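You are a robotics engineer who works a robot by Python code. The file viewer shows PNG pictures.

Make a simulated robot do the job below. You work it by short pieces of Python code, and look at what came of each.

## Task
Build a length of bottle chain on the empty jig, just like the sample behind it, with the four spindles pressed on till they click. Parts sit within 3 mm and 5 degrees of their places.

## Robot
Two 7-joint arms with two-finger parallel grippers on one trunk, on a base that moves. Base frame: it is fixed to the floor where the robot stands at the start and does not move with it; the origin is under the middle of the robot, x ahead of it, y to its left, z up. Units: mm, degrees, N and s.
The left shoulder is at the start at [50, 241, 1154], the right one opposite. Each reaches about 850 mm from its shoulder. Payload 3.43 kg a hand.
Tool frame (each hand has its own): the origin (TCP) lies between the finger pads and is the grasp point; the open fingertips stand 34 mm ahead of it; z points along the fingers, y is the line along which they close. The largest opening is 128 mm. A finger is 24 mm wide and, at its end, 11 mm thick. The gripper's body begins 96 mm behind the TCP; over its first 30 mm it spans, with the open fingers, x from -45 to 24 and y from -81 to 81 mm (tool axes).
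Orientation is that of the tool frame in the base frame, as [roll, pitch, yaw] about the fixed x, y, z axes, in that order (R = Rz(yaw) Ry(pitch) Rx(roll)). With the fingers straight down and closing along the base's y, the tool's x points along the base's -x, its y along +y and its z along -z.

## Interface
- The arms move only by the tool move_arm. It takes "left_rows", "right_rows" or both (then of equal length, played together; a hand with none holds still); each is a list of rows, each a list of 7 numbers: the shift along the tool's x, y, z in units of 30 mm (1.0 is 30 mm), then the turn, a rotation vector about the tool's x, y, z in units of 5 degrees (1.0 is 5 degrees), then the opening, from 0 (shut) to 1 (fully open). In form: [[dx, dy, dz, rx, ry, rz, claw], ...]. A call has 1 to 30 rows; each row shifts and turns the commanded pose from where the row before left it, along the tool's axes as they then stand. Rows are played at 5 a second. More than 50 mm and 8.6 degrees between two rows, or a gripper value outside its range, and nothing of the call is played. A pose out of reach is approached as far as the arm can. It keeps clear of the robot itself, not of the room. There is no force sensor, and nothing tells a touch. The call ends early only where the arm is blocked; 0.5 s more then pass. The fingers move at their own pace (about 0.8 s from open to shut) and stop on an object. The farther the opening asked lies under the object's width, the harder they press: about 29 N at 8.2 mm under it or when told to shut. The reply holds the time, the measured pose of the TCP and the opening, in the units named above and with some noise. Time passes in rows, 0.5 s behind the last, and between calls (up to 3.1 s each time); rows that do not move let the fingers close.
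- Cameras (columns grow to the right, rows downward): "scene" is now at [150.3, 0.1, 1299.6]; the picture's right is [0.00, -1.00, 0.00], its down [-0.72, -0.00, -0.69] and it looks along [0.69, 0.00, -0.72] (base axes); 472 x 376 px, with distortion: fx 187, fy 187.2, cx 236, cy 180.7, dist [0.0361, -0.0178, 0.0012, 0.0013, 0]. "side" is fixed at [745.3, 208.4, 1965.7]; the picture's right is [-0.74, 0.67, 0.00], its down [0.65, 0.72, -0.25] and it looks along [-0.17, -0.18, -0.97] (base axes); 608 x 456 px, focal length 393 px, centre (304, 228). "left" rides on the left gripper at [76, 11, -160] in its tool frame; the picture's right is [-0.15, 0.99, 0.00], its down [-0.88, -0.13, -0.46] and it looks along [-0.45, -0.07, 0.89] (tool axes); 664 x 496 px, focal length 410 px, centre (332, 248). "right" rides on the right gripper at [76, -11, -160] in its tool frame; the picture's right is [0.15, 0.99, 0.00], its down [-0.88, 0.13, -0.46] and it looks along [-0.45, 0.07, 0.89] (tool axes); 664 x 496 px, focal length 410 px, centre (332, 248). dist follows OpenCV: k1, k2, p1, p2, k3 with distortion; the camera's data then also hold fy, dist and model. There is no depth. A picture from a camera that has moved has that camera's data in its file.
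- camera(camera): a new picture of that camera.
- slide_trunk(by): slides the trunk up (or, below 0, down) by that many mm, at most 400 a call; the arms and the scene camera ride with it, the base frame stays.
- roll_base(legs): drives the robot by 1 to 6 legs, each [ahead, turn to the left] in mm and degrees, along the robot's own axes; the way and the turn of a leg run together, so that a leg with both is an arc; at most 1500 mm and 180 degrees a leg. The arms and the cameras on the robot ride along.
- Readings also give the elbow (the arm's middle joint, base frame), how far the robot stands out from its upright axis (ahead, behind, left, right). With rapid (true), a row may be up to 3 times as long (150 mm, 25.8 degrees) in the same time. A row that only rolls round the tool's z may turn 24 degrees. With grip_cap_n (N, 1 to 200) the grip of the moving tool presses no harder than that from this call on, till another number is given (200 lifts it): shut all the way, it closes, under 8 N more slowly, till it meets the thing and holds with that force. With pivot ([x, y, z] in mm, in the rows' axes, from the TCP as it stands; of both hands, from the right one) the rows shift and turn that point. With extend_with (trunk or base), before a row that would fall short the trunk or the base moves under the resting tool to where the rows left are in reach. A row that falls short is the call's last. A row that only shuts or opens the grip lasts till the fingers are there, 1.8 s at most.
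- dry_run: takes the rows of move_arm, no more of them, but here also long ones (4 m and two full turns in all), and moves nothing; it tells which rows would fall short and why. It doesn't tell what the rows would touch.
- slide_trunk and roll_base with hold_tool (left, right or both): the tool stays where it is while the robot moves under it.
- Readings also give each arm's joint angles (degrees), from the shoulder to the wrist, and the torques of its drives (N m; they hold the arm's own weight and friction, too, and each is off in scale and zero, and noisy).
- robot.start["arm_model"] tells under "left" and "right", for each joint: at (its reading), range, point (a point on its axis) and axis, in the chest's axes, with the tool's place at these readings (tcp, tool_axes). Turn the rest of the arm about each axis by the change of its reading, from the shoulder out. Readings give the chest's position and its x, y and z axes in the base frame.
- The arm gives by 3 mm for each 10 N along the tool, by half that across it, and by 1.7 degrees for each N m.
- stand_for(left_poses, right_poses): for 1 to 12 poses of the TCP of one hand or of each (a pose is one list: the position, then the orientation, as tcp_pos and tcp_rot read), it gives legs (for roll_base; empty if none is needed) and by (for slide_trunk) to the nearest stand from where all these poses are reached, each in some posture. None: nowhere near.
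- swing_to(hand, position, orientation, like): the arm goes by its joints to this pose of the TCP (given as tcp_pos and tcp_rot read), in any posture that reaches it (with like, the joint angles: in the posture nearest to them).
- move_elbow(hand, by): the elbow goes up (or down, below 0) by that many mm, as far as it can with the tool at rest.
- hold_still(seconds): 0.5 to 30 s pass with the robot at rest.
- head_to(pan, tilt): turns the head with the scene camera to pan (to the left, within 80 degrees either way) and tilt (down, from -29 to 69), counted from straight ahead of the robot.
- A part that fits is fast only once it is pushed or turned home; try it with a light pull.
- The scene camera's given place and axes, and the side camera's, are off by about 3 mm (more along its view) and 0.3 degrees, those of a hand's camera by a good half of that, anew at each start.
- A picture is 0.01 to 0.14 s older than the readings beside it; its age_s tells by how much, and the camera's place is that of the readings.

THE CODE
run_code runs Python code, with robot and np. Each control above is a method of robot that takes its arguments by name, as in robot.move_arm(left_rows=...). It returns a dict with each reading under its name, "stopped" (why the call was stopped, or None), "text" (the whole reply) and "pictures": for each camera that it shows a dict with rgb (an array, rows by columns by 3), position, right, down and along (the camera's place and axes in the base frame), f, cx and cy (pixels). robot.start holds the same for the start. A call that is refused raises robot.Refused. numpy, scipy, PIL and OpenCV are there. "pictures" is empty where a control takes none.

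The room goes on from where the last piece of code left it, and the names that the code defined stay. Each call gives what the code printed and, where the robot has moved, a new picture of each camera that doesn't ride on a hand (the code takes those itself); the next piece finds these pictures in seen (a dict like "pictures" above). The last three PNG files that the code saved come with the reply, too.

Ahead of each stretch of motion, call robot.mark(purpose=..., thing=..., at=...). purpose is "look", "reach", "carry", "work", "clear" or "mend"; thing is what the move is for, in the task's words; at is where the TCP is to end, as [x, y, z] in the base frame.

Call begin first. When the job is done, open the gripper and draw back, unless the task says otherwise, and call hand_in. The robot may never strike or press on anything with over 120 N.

Request:
begin()

```text
The code runs in /workdir/runs/start0.
time_s: 0.0
left_tcp_pos: [386.8, 212.0, 1118.9]
left_tcp_rot: [-179.9, -0.1, -179.9]
left_opening: 128.0
left_joint angles: [112.6, 47.8, -79.6, 107.5, 114.1, -110.3, 65.6]
left_joint torques: [11.54, 0.49, 5.85, -1.8, 0.11, -0.09, -0.18]
left_elbow: [253.5, 458.4, 1242.8]
right_tcp_pos: [292.0, -85.6, 1130.9]
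right_tcp_rot: [-180.0, 0.1, 180.0]
right_opening: 128.1
right_joint angles: [103.4, 24.0, -59.5, 115.8, -60.9, 115.2, -78.2]
right_joint torques: [11.29, 0.63, 5.27, -2.23, 0.07, -0.08, 0.0]
right_elbow: [325.9, -350.5, 1231.9]
trunk travel left (down, up): [-325.0, 76.0]
robot x, y, heading: [-2.0, 0.8, -0.1]
stands out: [431.0, 280.0, 523.0, 418.0]
chest position: [0.6, -0.6, 1153.9]
chest axes: [[1.0, 0.0, 0.0], [0.0, 1.0, 0.0], [0.0, 0.0, 1.0]]
head pan, tilt: [0.1, 46.3]
at 0 s; pictures: scene, side
```

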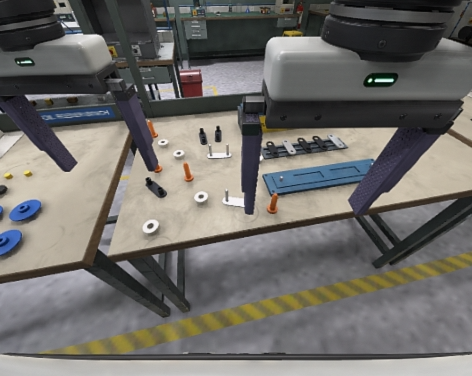

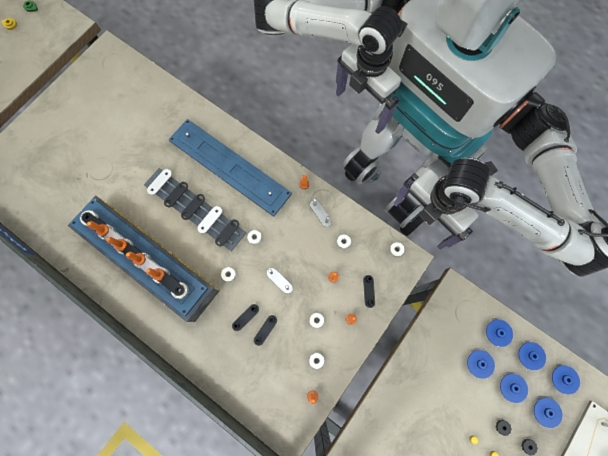

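```python
from PIL import Image
import cv2, json
print(robot.start.keys())
for k,v in robot.start['pictures'].items():
    print(k, {a:(b if a!='rgb' else b.shape) for a,b in v.items()})
print(robot.start['arm_model'])
def save(img,name,scale=1,box=None):
    if box is not None:
        img=img[box[1]:box[3],box[0]:box[2]]
    if scale!=1:
        img=cv2.resize(img,None,fx=scale,fy=scale,interpolation=cv2.INTER_CUBIC)
    Image.fromarray(img).save(name)
S0=robot.start['pictures']
save(S0['side']['rgb'],'side0.png',4,(50,100,430,420))
L0=robot.camera(camera='left')['pictures']['left']
R0=robot.camera(camera='right')['pictures']['right']
save(L0['rgb'],'l0.png',2)
save(R0['rgb'],'r0.png',2)
for v in (L0,R0): print({a:(b if a!='rgb' else b.shape) for a,b in v.items()})
```

```text
dict_keys(['stopped', 'text', 'time_s', 'left_tcp_pos', 'left_tcp_rot', 'left_opening', 'left_joint angles', 'left_joint torques', 'left_elbow', 'right_tcp_pos', 'right_tcp_rot', 'right_opening', 'right_joint angles', 'right_joint torques', 'right_elbow', 'trunk travel left (down, up)', 'robot x, y, heading', 'stands out', 'chest position', 'chest axes', 'head pan, tilt', 'pictures', 'arm_model'])
scene {'position': array([1.5030e+02, 1.0000e-01, 1.2996e+03]), 'right': array([ 0.0013, -1.    ,  0.    ]), 'down': array([-0.7233, -0.0009, -0.6905]), 'along': array([ 0.6905,  0.0009, -0.7233]), 'f': 187.0, 'cx': 236.0, 'cy': 180.7, 'fy': 187.2, 'dist': array([ 0.0361, -0.0178,  0.0012,  0.0013,  0.    ]), 'model': 'radial', 'age_s': 0.102, 'rgb': (376, 472, 3)}
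right {'position': array([ 215.8,  -97.6, 1291.5]), 'right': array([-0.147 ,  0.9891,  0.0021]), 'down': array([0.8805, 0.1299, 0.4559]), 'along': array([ 0.4507,  0.0689, -0.89  ]), 'f': 410.0, 'cx': 332.0, 'cy': 248.0, 'age_s': 0.101, 'rgb': (496, 664, 3)}
left {'position': array([ 311.1,  221.7, 1280.7]), 'right': array([ 0.1456,  0.9894, -0.0021]), 'down': array([ 0.8805, -0.1286,  0.4563]), 'along': array([ 0.4512, -0.0683, -0.8898]), 'f': 410.0, 'cx': 332.0, 'cy': 248.0, 'age_s': 0.11, 'rgb': (496, 664, 3)}
side {'position': array([ 745.3,  208.4, 1965.7]), 'right': array([-0.7388,  0.6739,  0.    ]), 'down': array([ 0.6528,  0.7158, -0.2479]), 'along': array([-0.1671, -0.1832, -0.9688]), 'f': 392.9, 'cx': 304.0, 'cy': 228.0, 'age_s': 0.087, 'rgb': (456, 608, 3)}
{'left': {'at': [112.64, 47.83, -79.6, 107.54, 114.07, -110.34, 65.6], 'range': [[-66.0, 170.0], [-23.0, 147.0], [-147.0, 147.0], [2.0, 144.0], [-164.0, 164.0], [-115.0, 115.0], [-172.0, 172.0]], 'point': [[50.0, 176.7, 0.0], [50.0, 241.1, 0.0], [107.6, 310.1, 24.0], [254.2, 457.7, 89.1], [306.9, 385.9, 130.2], [386.1, 211.9, 201.3], [386.1, 211.8, 146.3]], 'axis': [[0.0, -1.0, 0.0], [-0.385, 0.0, 0.9229], [-0.6196, -0.7411, -0.2585], [0.5022, -0.1213, -0.8562], [-0.3884, 0.853, -0.3486], [-0.9103, -0.414, 0.001], [0.0005, 0.0014, 1.0]], 'slides': [False, False, False, False, False, False, False], 'tcp': [386.0, 211.6, -34.7], 'tool_axes': [[-1.0, -0.0011, 0.0005], [-0.0011, 1.0, -0.0014], [-0.0005, -0.0014, -1.0]]}, 'right': {'at': [103.4, 23.96, -59.49, 115.77, -60.86, 115.16, -78.16], 'range': [[-66.0, 170.0], [-23.0, 147.0], [-147.0, 147.0], [2.0, 144.0], [-164.0, 164.0], [-115.0, 115.0], [-172.0, 172.0]], 'point': [[50.0, -176.8, 0.0], [50.0, -241.2, 0.0], [132.7, -278.9, 19.7], [330.0, -351.3, 77.1],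 [330.1, -266.8, 126.8], [292.2, -86.1, 213.7], [292.2, -86.1, 158.7]], 'axis': [[0.0, -1.0, 0.0], [0.2317, 0.0, -0.9728], [0.8889, -0.4062, 0.2117], [-0.4002, -0.464, 0.7903], [-0.1859, 0.8855, 0.4257], [-0.9787, -0.2054, -0.0001], [0.0, 0.0007, -1.0]], 'slides': [False, False, False, False, False, False, False], 'tcp': [292.2, -86.0, -22.3], 'tool_axes': [[-1.0, -0.0002, 0.0], [-0.0002, 1.0, 0.0007], [0.0, 0.0007, -1.0]]}}
{'position': array([ 311.1,  221.7, 1280.7]), 'right': array([ 0.1456,  0.9894, -0.0021]), 'down': array([ 0.8805, -0.1286,  0.4563]), 'along': array([ 0.4512, -0.0683, -0.8898]), 'f': 410.0, 'cx': 332.0, 'cy': 248.0, 'age_s': 0.11, 'rgb': (496, 664, 3)}
{'position': array([ 215.8,  -97.6, 1291.5]), 'right': array([-0.147 ,  0.9891,  0.0021]), 'down': array([0.8805, 0.1299, 0.4559]), 'along': array([ 0.4507,  0.0689, -0.89  ]), 'f': 410.0, 'cx': 332.0, 'cy': 248.0, 'age_s': 0.101, 'rgb': (496, 664, 3)}
at 0 s; pictures: side0.png, l0.png, r0.png
```

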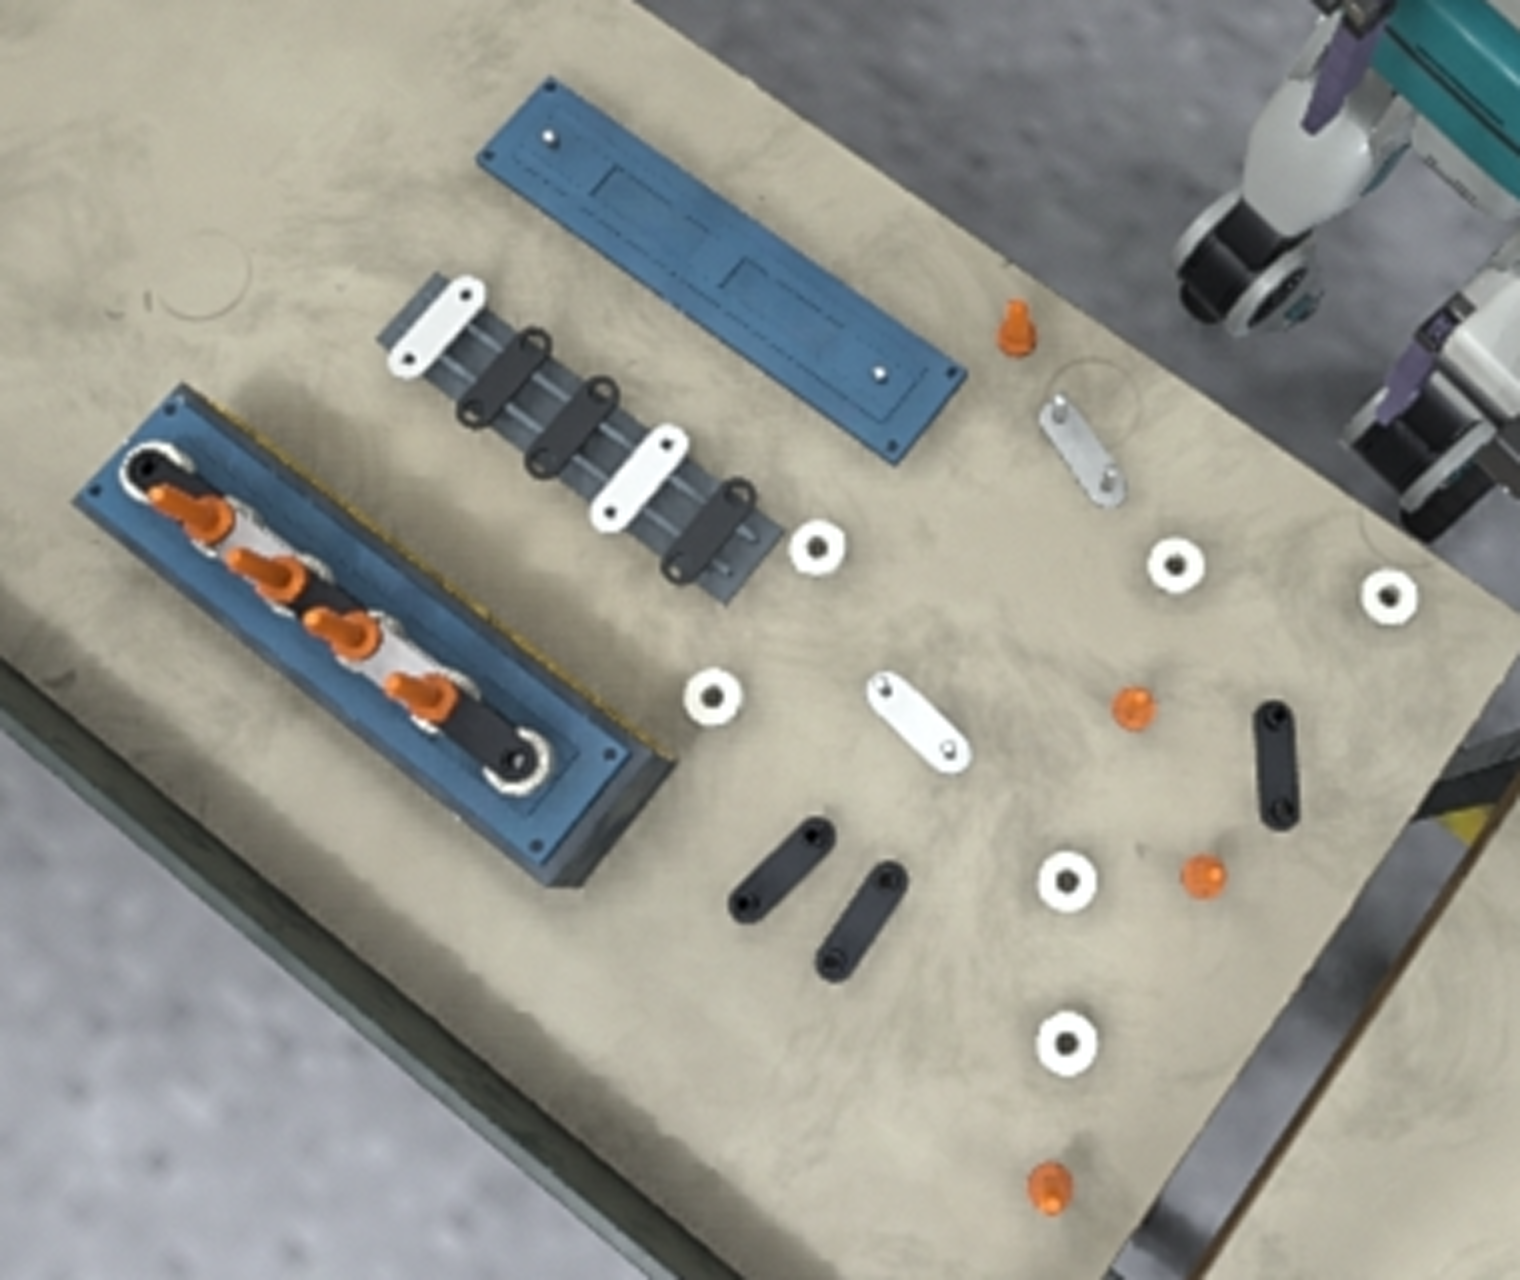

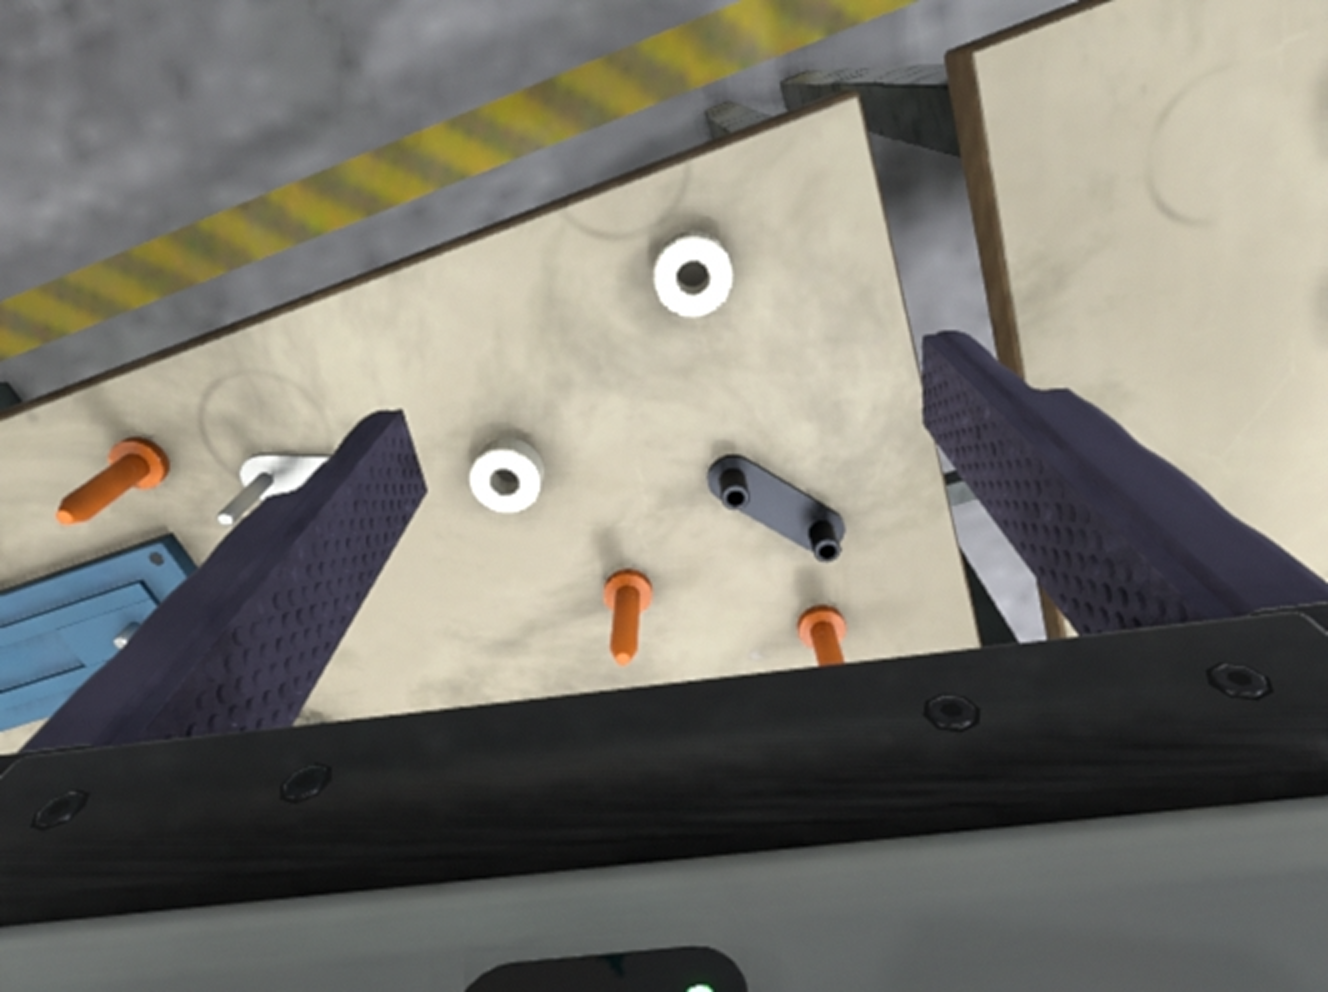

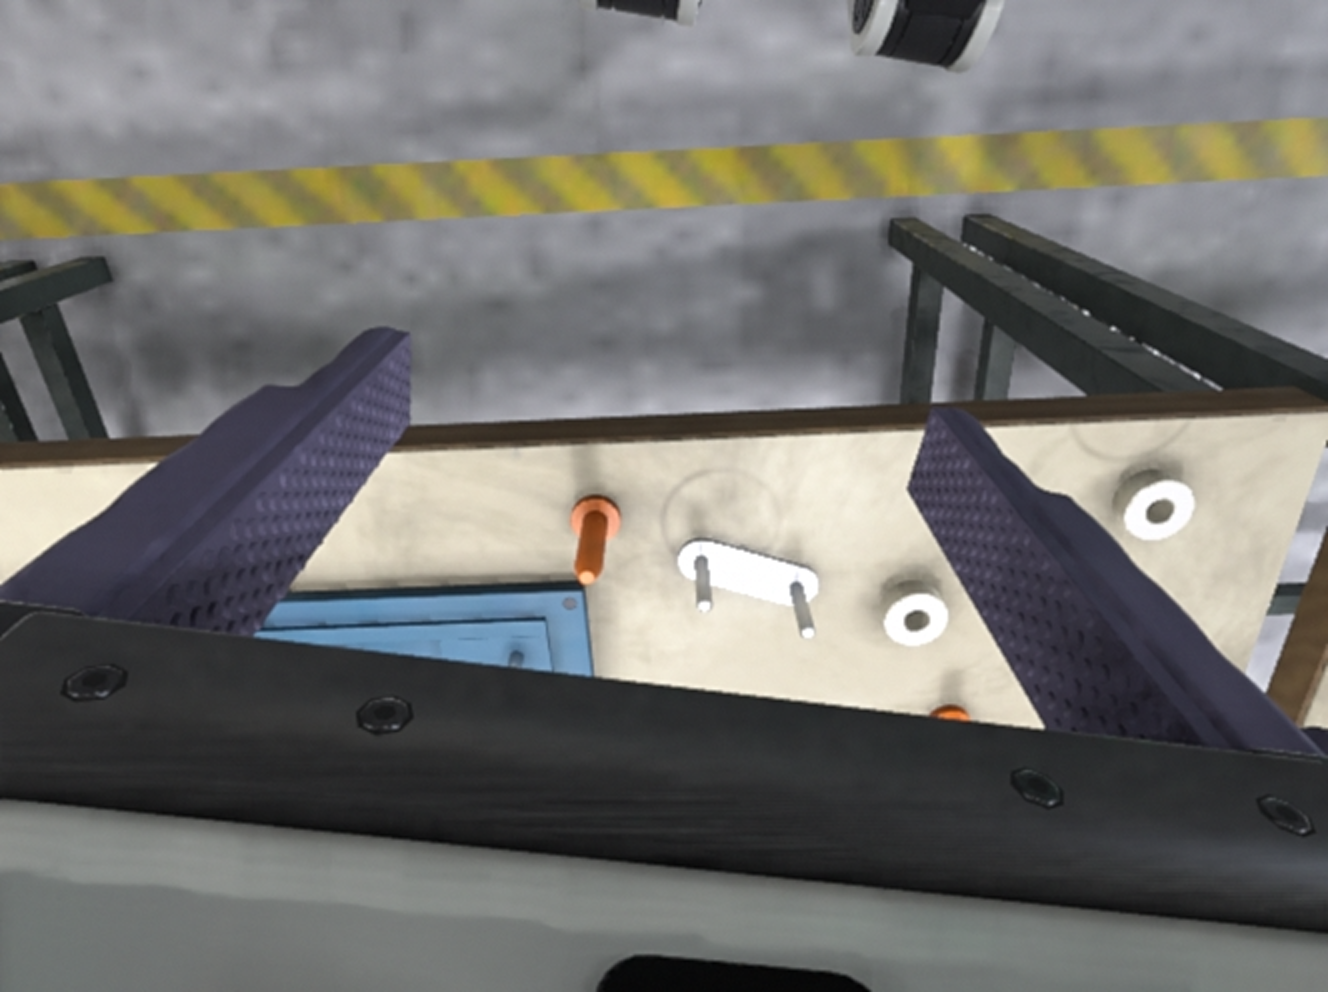

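```python
sc=robot.camera(camera='scene')['pictures']['scene']
save(sc['rgb'],'sc0.png',5,(100,70,400,260))
sd=robot.camera(camera='side')['pictures']['side']
save(sd['rgb'],'sd1.png',8,(60,185,230,330))
save(sd['rgb'],'sd2.png',8,(135,110,305,260))
```

```text
at 0 s; pictures: sc0.png, sd1.png, sd2.png
```

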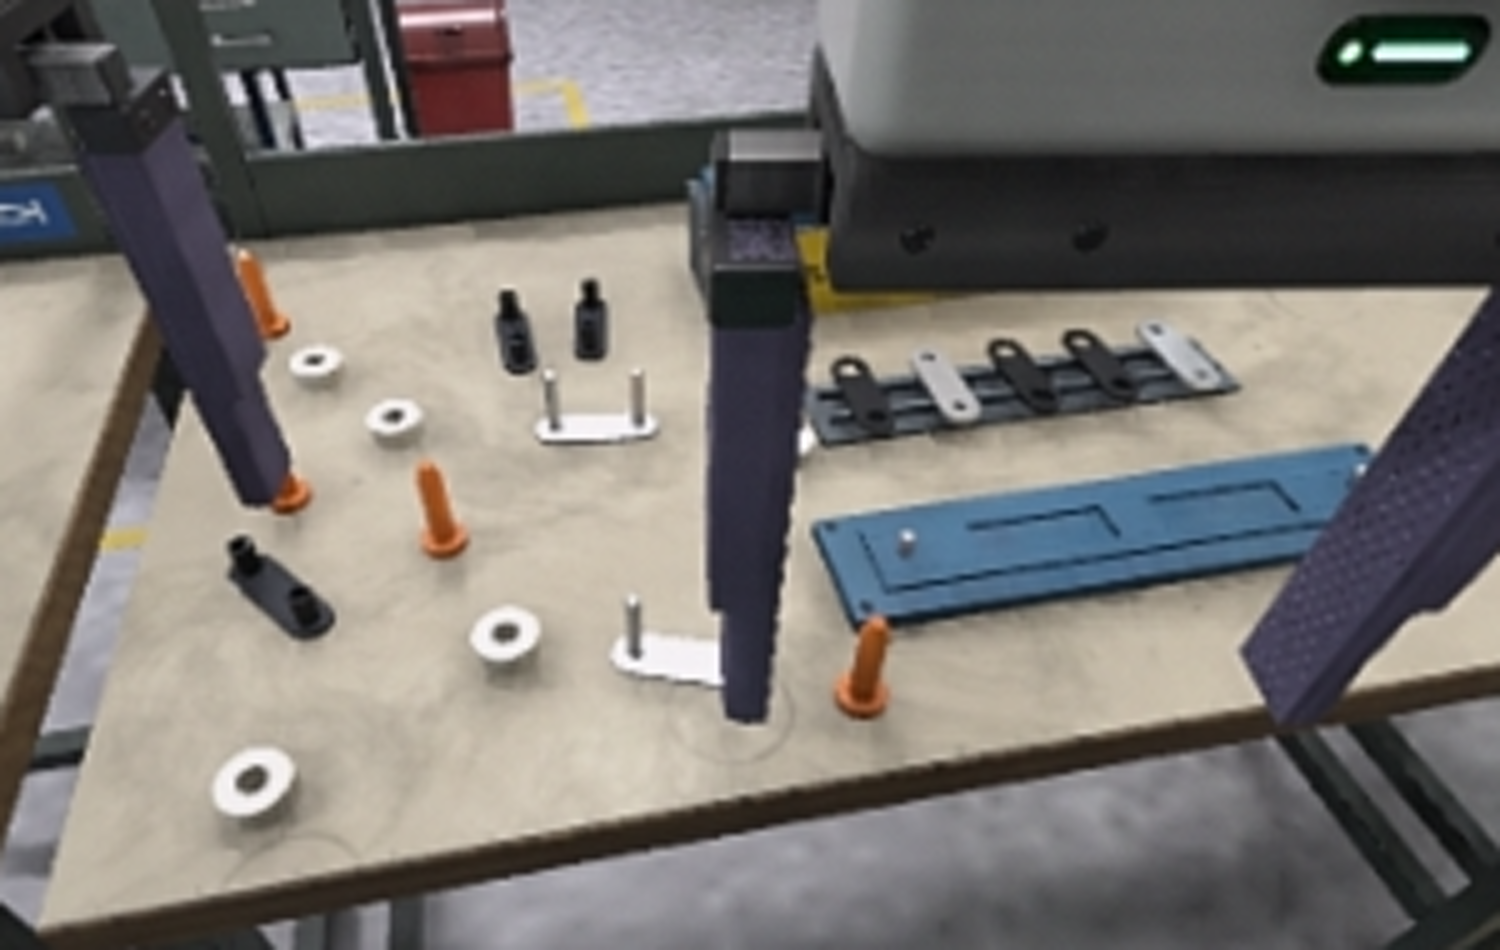

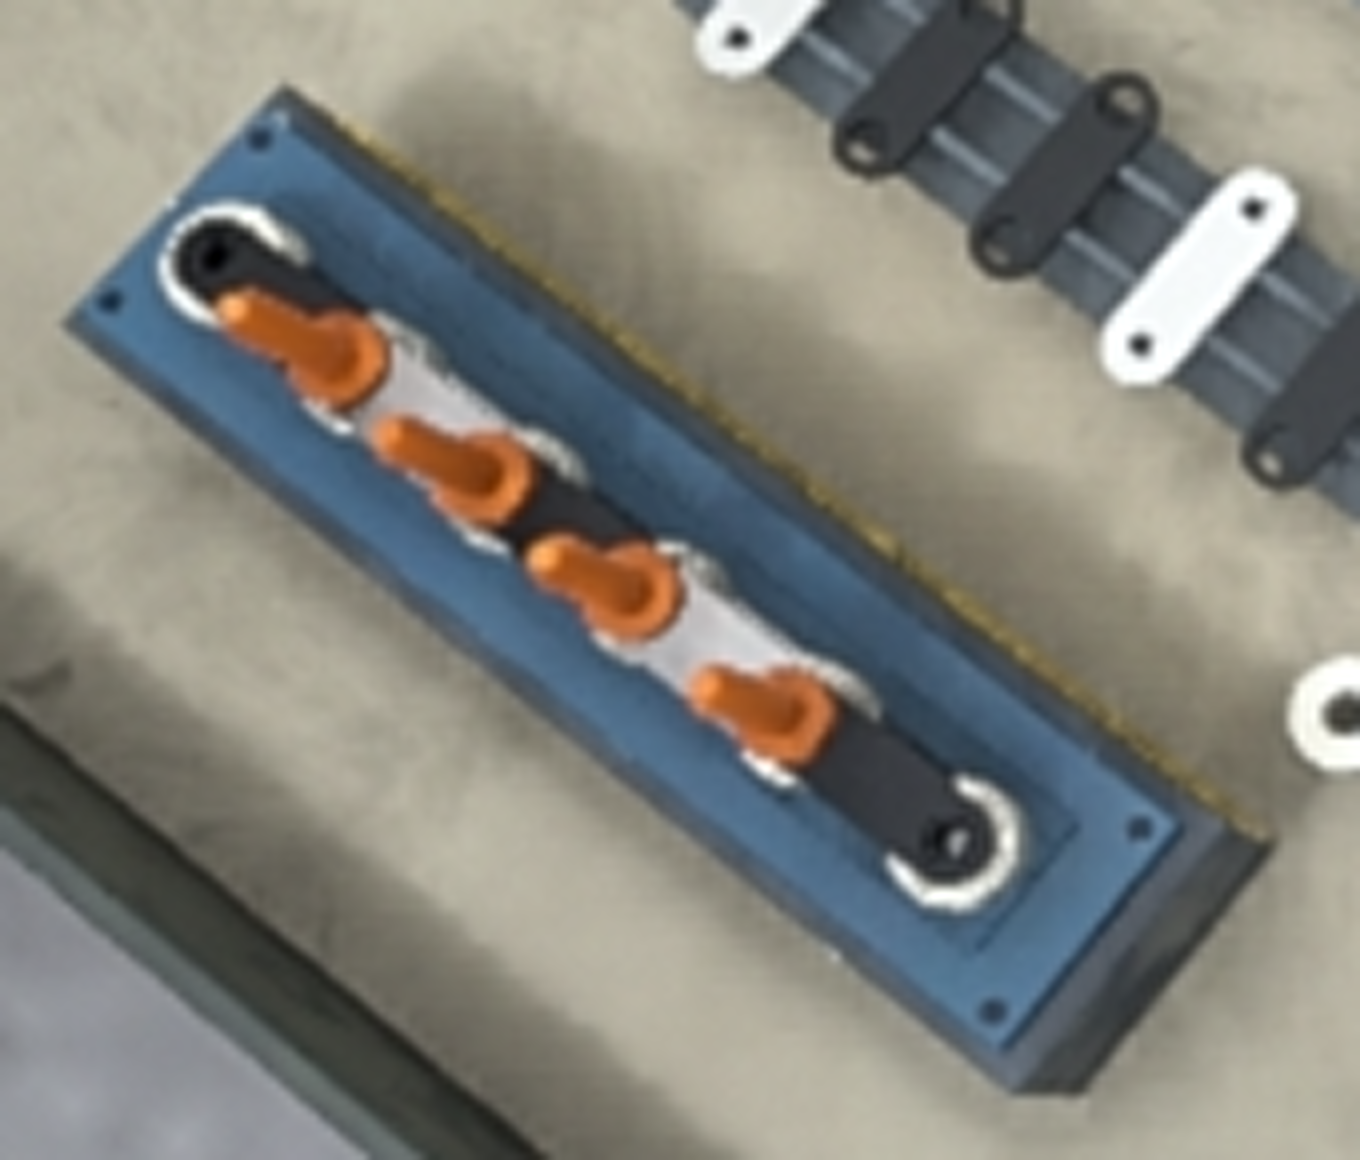

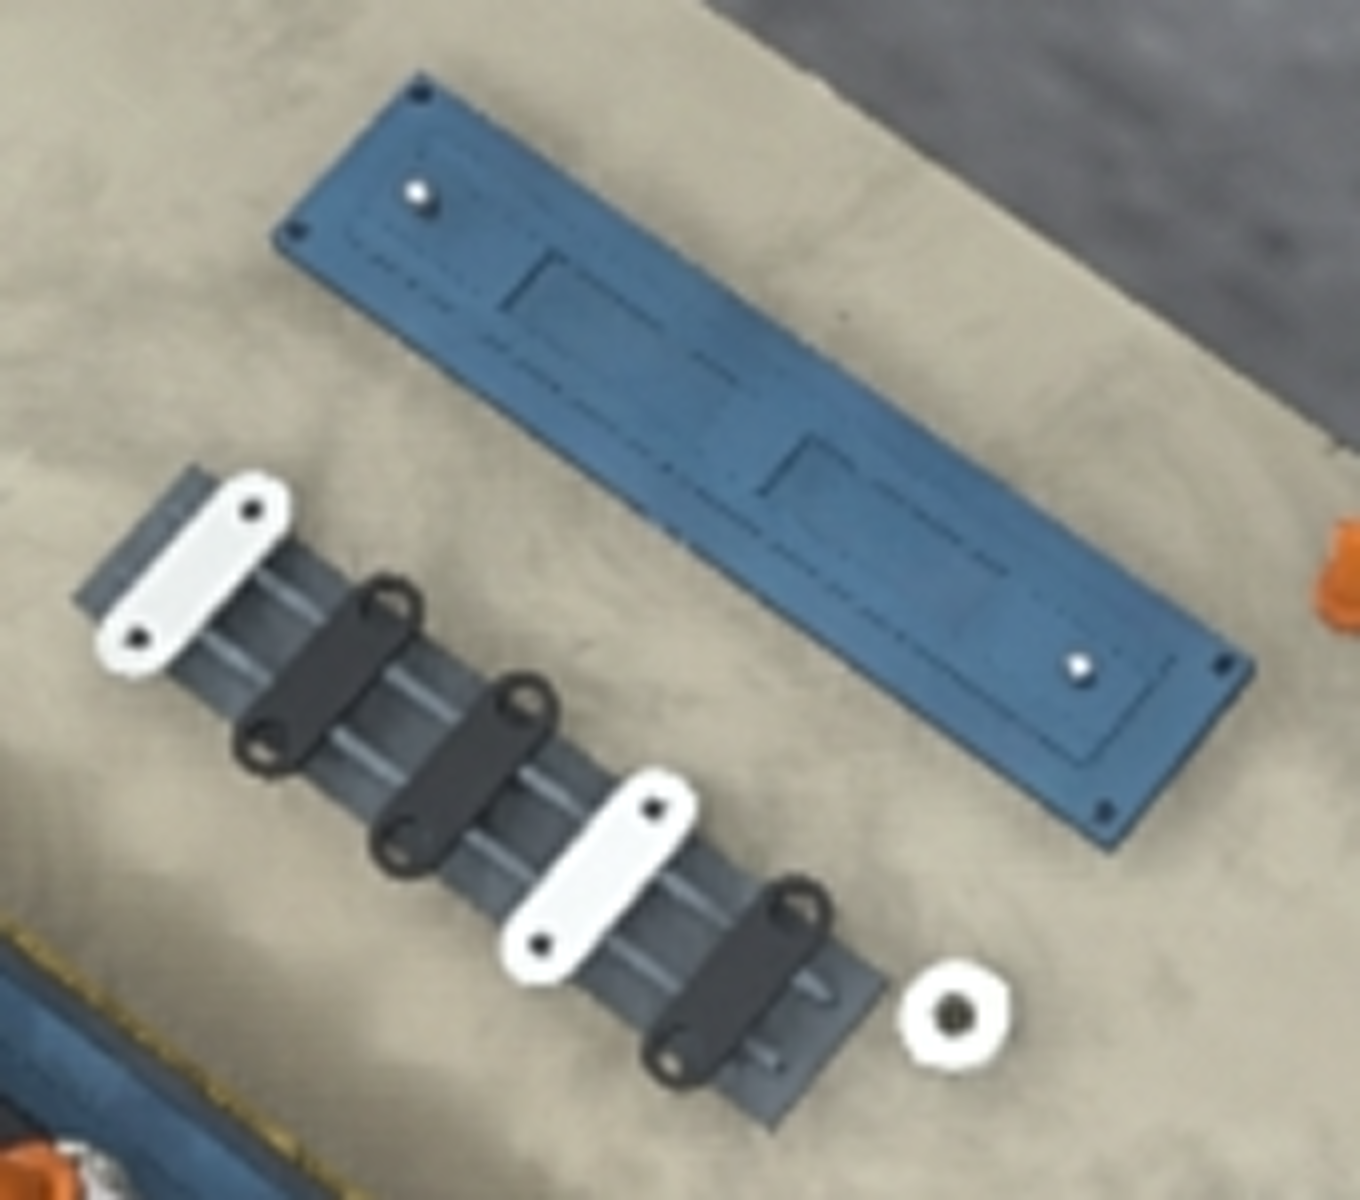

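```python
from scipy.spatial.transform import Rotation as Rot
from scipy.optimize import least_squares
def proj(c,P):
    P=np.atleast_2d(np.array(P,float))-c['position']
    x=P@c['right']/(P@c['along']); y=P@c['down']/(P@c['along'])
    if 'dist' in c and c['dist'] is not None:
        k1,k2,p1,p2,k3=c['dist']; r2=x*x+y*y
        rad=1+k1*r2+k2*r2*r2+k3*r2**3
        x,y=x*rad+2*p1*x*y+p2*(r2+2*x*x), y*rad+p1*(r2+2*y*y)+2*p2*x*y
    return np.stack([c['cx']+c['f']*x, c['cy']+c.get('fy',c['f'])*y],-1)
def ray(c,uv):
    x=(uv[0]-c['cx'])/c['f']; y=(uv[1]-c['cy'])/c.get('fy',c['f'])
    if 'dist' in c and c['dist'] is not None:
        K=np.eye(3)
        x,y=cv2.undistortPoints(np.array([[[x,y]]]),K,np.array(c['dist']))[0,0]
    d=c['along']+x*c['right']+y*c['down']
    return d/np.linalg.norm(d)
def onz(c,uv,z):
    d=ray(c,uv); t=(z-c['position'][2])/d[2]
    return c['position']+t*d
def tri(obs):
    A=np.zeros((3,3));b=np.zeros(3)
    for c,uv in obs:
        d=ray(c,uv); M=np.eye(3)-np.outer(d,d); w=(c['f']/1000)**2
        A+=M;b+=M@c['position']
    P=np.linalg.solve(A,b)
    r=least_squares(lambda P:np.concatenate([proj(c,P)[0]-np.array(uv) for c,uv in obs]),P)
    return r.x, r.fun
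np.set_printoptions(precision=1,suppress=True,linewidth=160)
# pixel coords: continuous with (0,0) the corner of the image
def z_(u,v,s,box=(0,0)): return (u/s+box[0],v/s+box[1])
sb=(50,100); cb=(100,70)
pts={
'rollerA':[(sd,z_(1389,596,4,sb)),(L0,z_(692.5,276.5,2)),(R0,z_(1160,511,2)),(sc,z_(252,779,5,cb))],
'rollerB':[(sd,z_(1176,565,4,sb)),(L0,z_(505,481,2)),(R0,z_(916,620,2)),(sc,z_(505,631,5,cb))],
'spin1tip':[(sd,z_(1017,307,4,sb)),(L0,z_(65,517,2)),(R0,z_(586,578,2)),(sc,z_(877,620,5,cb))],
'pin_a':[(sd,z_(1059,401,4,sb)),(L0,z_(225,519,2)),(R0,z_(704,606,2))],
'pin_b':[(sd,z_(1109,473,4,sb)),(R0,z_(808,633,2)),(sc,z_(632,598,5,cb))],
'bush_a':[(sd,z_(1275,715,4,sb)),(L0,z_(735,497,2)),(sc,z_(304,597,5,cb))],
'bush_b':[(sd,z_(1281,808,4,sb)),(L0,z_(826,549,2)),(sc,z_(241,545,5,cb))],
'jigscrew':[(sd,z_(953,372,4,sb)),(L0,z_(156,559,2)),(R0,z_(569,603,2)),(sc,z_(867,607,5,cb))],
'jigpin':[(sd,z_(880,373,4,sb)),(L0,z_(122,640,2)),(sc,z_(906,538,5,cb))],
'corner':[(L0,z_(858,97,2)),(R0,z_(1328,411,2)),(sc,z_(40,932,5,cb))],
}
for k,o in pts.items():
    P,r=tri(o); print(k,P,r)
```

```text
rollerA [399.4 222.7 869.7] [ 0.  -1.3  0.6 -1.4 -1.4  1.9 -1.   0.4]
rollerB [496.2 104.4 868.7] [-0.2 -1.   0.6 -1.4 -0.8  1.8 -0.3  0.6]
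spin1tip [ 460.6 -103.1  920.9] [-0.1 -1.4  0.5 -1.2 -0.3  1.8  0.4  1. ]
pin_a [480.6 -35.3 904.2] [ 0.3 -1.8  0.8 -1.4 -0.8  1.7]
pin_b [492.8  29.7 899. ] [ 0.2 -0.3 -0.4  0.6 -0.8  1.4]
bush_a [523.7 229.5 873.1] [-0.7  0.1 -0.1 -0.4 -0.7 -0.6]
bush_b [564.3 277.9 874.5] [-0.2 -0.1  0.1 -0.1 -0.  -0.2]
jigscrew [ 517.2 -112.6  866.1] [-0.4 -0.9  0.4 -1.7 -0.4  2.   0.   0.6]
jigpin [ 559.7 -141.   886.5] [ 0.1 -1.   0.5  0.   0.5 -0.4]
corner [332.6 311.2 844.6] [-0.1 -1.1 -1.1  1.5 -1.4  0.4]
at 0 s; pictures: none, as the robot has not moved
```

```python
side_pts={
'rollerA':((1389,596),869),'rollerB':((1176,565),869),'rollerC':((817,547),869),'rollerD':((713,696),869),'rollerE':((1067,881),869),'rollerF':((1067,1043),869),
'sp1':((1017,338),855),'sp2':((1133,709),855),'sp3':((1203,877),855),'sp4':((1050,1184),855),
'pl1a':((1059,401),900),'pl1b':((1109,473),900),'pl2a':((884,682),900),'pl2b':((951,749),900),
'bl1a':((1275,715),874),'bl1b':((1281,808),874),'bl2a':((815,834),874),'bl2b':((745,904),874),'bl3a':((889,879),874),'bl3b':((831,963),874),
'jigpinL':((880,373),886),'jigpinR':((548,135),886),
'w1a':((466,295),875),'w1b':((408,359),875),'w2a':((667,443),875),'w2b':((610,512),875),
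'k1a':((533,344),875),'k1b':((476,408),875),'k2a':((601,394),875),'k2b':((544,459),875),'k3a':((738,498),875),'k3b':((681,565),875),
'edge1':((635,0),850),'edge2':((1519,610),850),'edge3':((1113,1270),850),
'jig1':((551,77),862),'jig2':((967,374),862),'jig3':((896,465),862),'jig4':((477,158),862),
'ped1':((184,384),850),'ped2':((674,760),850),
}
W={}
for k,(uv,z) in side_pts.items():
    W[k]=onz(sd,z_(*uv,4,sb),z); print(k,W[k])
for a,b in [('pl1a','pl1b'),('pl2a','pl2b'),('bl1a','bl1b'),('bl2a','bl2b'),('bl3a','bl3b'),('jigpinL','jigpinR'),('w1a','w1b'),('k1a','k1b'),('edge1','edge2')]:
    d=W[b]-W[a]; print(a,np.linalg.norm(d),np.degrees(np.arctan2(d[1],d[0])))
```

```text
rollerA [401.8 225.2 869. ]
rollerB [498.  106.9 869. ]
rollerC [678.9 -75.9 869. ]
rollerD [802.2 -43.6 869. ]
rollerE [704.9 215.6 869. ]
rollerF [776.  292.3 869. ]
sp1 [ 462.3 -100.8  855. ]
sp2 [589.5 160.3 855. ]
sp3 [633.4 276.8 855. ]
sp4 [844.6 350.4 855. ]
pl1a [483.8 -32.8 900. ]
pl1b [494.   30.1 900. ]
pl2a [708.4  34.6 900. ]
pl2b [704.9  99.2 900. ]
bl1a [522.2 230.6 874. ]
bl1b [563.9 278.5 874. ]
bl2a [810.8  77.  874. ]
bl2b [875.7  80.4 874. ]
bl3a [793.2 133.4 874. ]
bl3b [857.8 148.4 874. ]
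jigpinL [ 561.8 -139.2  886. ]
jigpinR [ 622.2 -451.3  886. ]
w1a [ 746.8 -396.   875. ]
w1b [ 809.  -384.6  875. ]
w2a [ 709.2 -206.4  875. ]
w2b [ 772.  -193.8  875. ]
k1a [ 733.9 -331.9  875. ]
k1b [ 795.2 -320.8  875. ]
k2a [ 721.2 -267.9  875. ]
k2b [ 782.5 -256.9  875. ]
k3a [ 697.6 -140.   875. ]
k3b [ 759.1 -129.5  875. ]
edge1 [ 493.2 -520.   850. ]
edge2 [334.  295.8 850. ]
edge3 [850.  417.1 850. ]
jig1 [ 586.9 -503.6  862. ]
jig2 [ 510.6 -102.8  862. ]
jig3 [595.8 -85.6 862. ]
jig4 [ 671.8 -487.4  862. ]
ped1 [ 946.2 -495.2  850. ]
ped2 [852.3 -31.7 850. ]
pl1a 63.7019114000031 80.81113054754968
pl2a 64.6697811427507 93.09892631034336
bl1a 63.583100475727505 48.99382662564902
bl2a 65.04207916659028 2.9829288971859
bl3a 66.36004033530696 13.072715189578302
jigpinL 317.8741419631722 -79.05442968289873
w1a 63.1940148194992 10.392314502125988
k1a 62.252468981691585 10.288979973246152
edge1 831.2069893015882 101.04193738601937
at 0 s; pictures: none, as the robot has not moved
```

```python
img=cv2.resize(sd['rgb'],None,fx=4,fy=4,interpolation=cv2.INTER_CUBIC)
for z,col in [(850,(255,0,0)),(1000,(0,255,0))]:
    for x in (100,150,200,250):
        p=proj(sd,[[x,-200,z],[x,200,z]])*4
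        cv2.line(img,tuple(p[0].astype(int)),tuple(p[1].astype(int)),col,1)
save(img,'rob.png',1,(1000,0,2432,1200))
def down(p,yaw): return [p[0],p[1],p[2],180,0,180+yaw]
Lp=[down([843,348,920],0),down([826,140,890],13),down([843,78,890],3),down([400,223,890],0),down([570,-190,920],-79),down([600,-380,920],-79)]
Rp=[down([778,-390,900],10),down([728,-135,900],10),down([612,-420,920],101),down([565,-170,920],101)]
for l,r in [(Lp,Rp),(Lp[1:],Rp),(Lp[1:5],Rp),(Lp[:4],None)]:
    try:
        kw={'left_poses':l}
        if r: kw['right_poses']=r
        print(robot.stand_for(**kw)['text'])
    except Exception as e: print('ERR',e)
print(onz(sd,(403,210),100),onz(sd,(362,165),100))
```

```text
legs: None
by: None
legs: [[0.0, -45.0], [318.2, 0.0], [0.0, 45.0]]
by: 0.0
legs: [[0.0, -45.0], [318.2, 0.0], [0.0, 45.0]]
by: 0.0
legs: [[150.0, 0.0], [0.0, -60.0]]
by: -200.0
[ -1.3 118.4 100. ] [ -19.5 -190.2  100. ]
at 0 s; pictures: scene, side, rob.png
```

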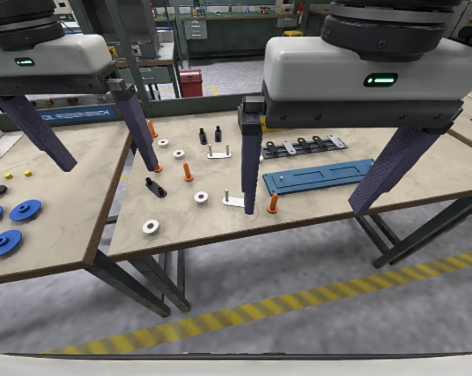

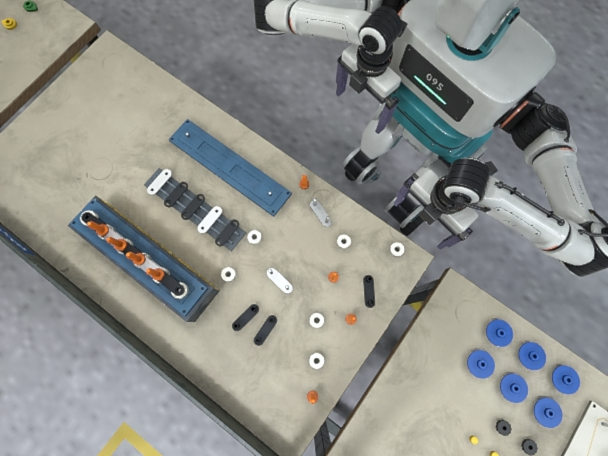

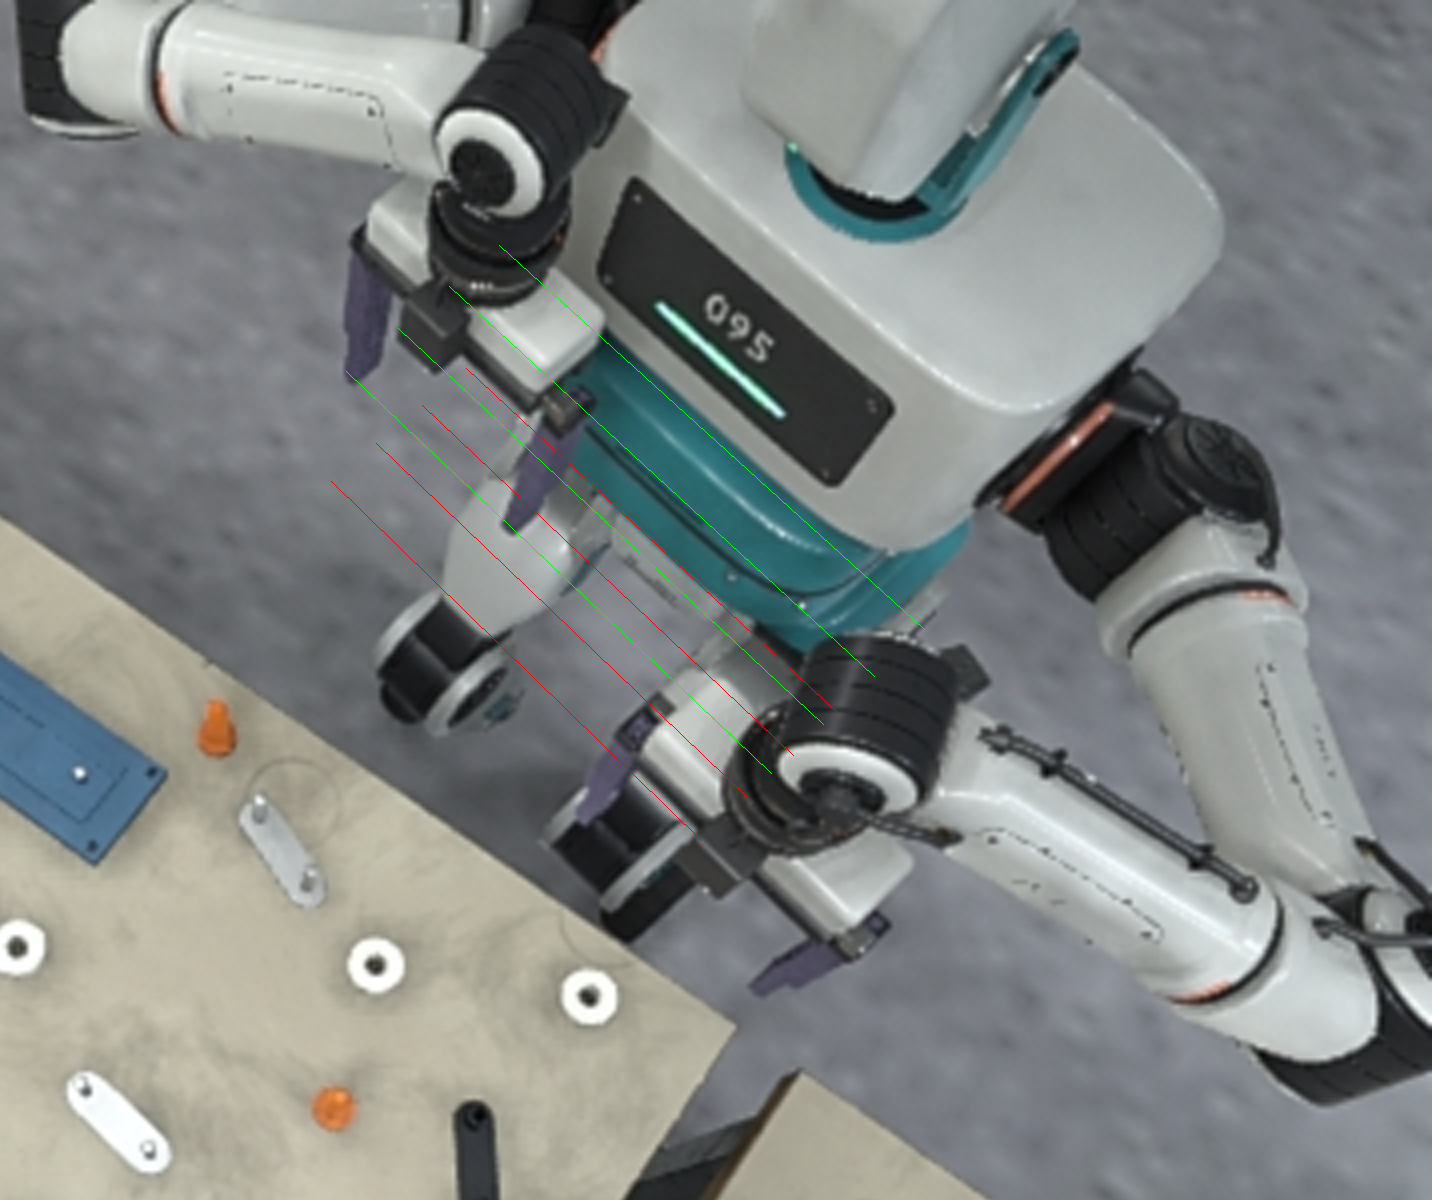

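```python
import time
robot.mark(purpose='reach',thing='pin link (stand in front of the jig)',at=[612,-12,1119])
r=robot.roll_base(legs=[[0,-60],[160,0],[176,60]])
print(r['text'])
```

```text
time_s: 6.7
left_tcp_pos: [616.9, -11.5, 1120.0]
left_tcp_rot: [-179.9, 0.0, 179.4]
left_opening: 128.0
left_joint angles: [112.6, 47.8, -79.5, 107.6, 114.1, -110.4, 65.7]
left_joint torques: [11.6, -0.22, 5.56, -2.39, 0.07, -0.15, -0.23]
left_elbow: [487.7, 235.4, 1244.5]
right_tcp_pos: [519.5, -309.8, 1130.5]
right_tcp_rot: [179.9, 0.0, 179.4]
right_opening: 128.1
right_joint angles: [103.4, 24.0, -59.5, 115.9, -60.8, 115.1, -78.1]
right_joint torques: [10.64, 0.74, 5.26, -1.87, -0.02, -0.14, -0.01]
right_elbow: [556.3, -573.4, 1228.8]
trunk travel left (down, up): [-325.0, 76.0]
robot x, y, heading: [230.6, -219.1, -0.5]
stands out: [431.0, 280.0, 523.0, 419.0]
chest position: [228.8, -219.3, 1153.1]
chest axes: [[0.9999, -0.0116, 0.0002], [0.0116, 0.9999, 0.0003], [-0.0002, -0.0003, 1.0]]
head pan, tilt: [0.1, 46.3]
at 7 s; pictures: scene, side
```

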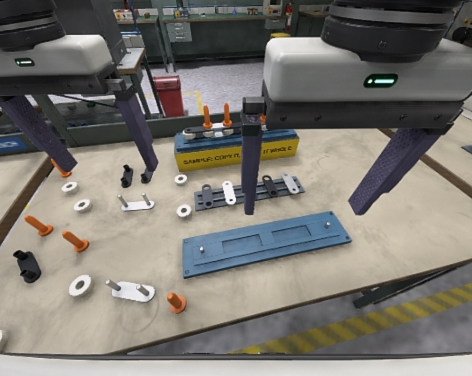

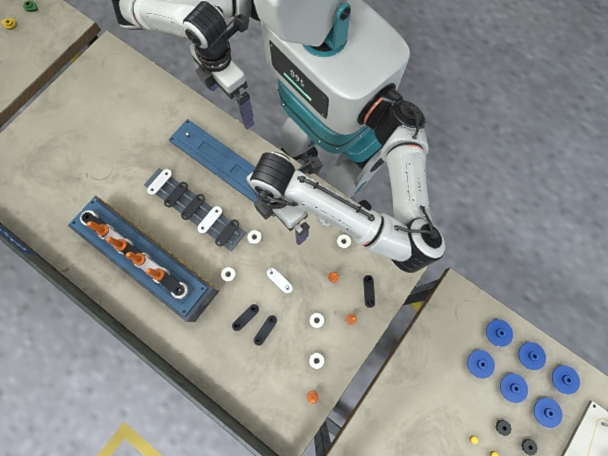

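```python
rl=robot.camera(camera='left'); L1=rl['pictures']['left']
rr=robot.camera(camera='right'); R1=rr['pictures']['right']
sc1=seen['scene']; sd1=seen['side']
print(rl['text']); print(rr['text'])
save(L1['rgb'],'l.png',2); save(R1['rgb'],'r.png',2); save(sc1['rgb'],'s.png',8,(160,90,320,220))
```

```text
taken
taken
at 7 s; pictures: l.png, r.png, s.png
```

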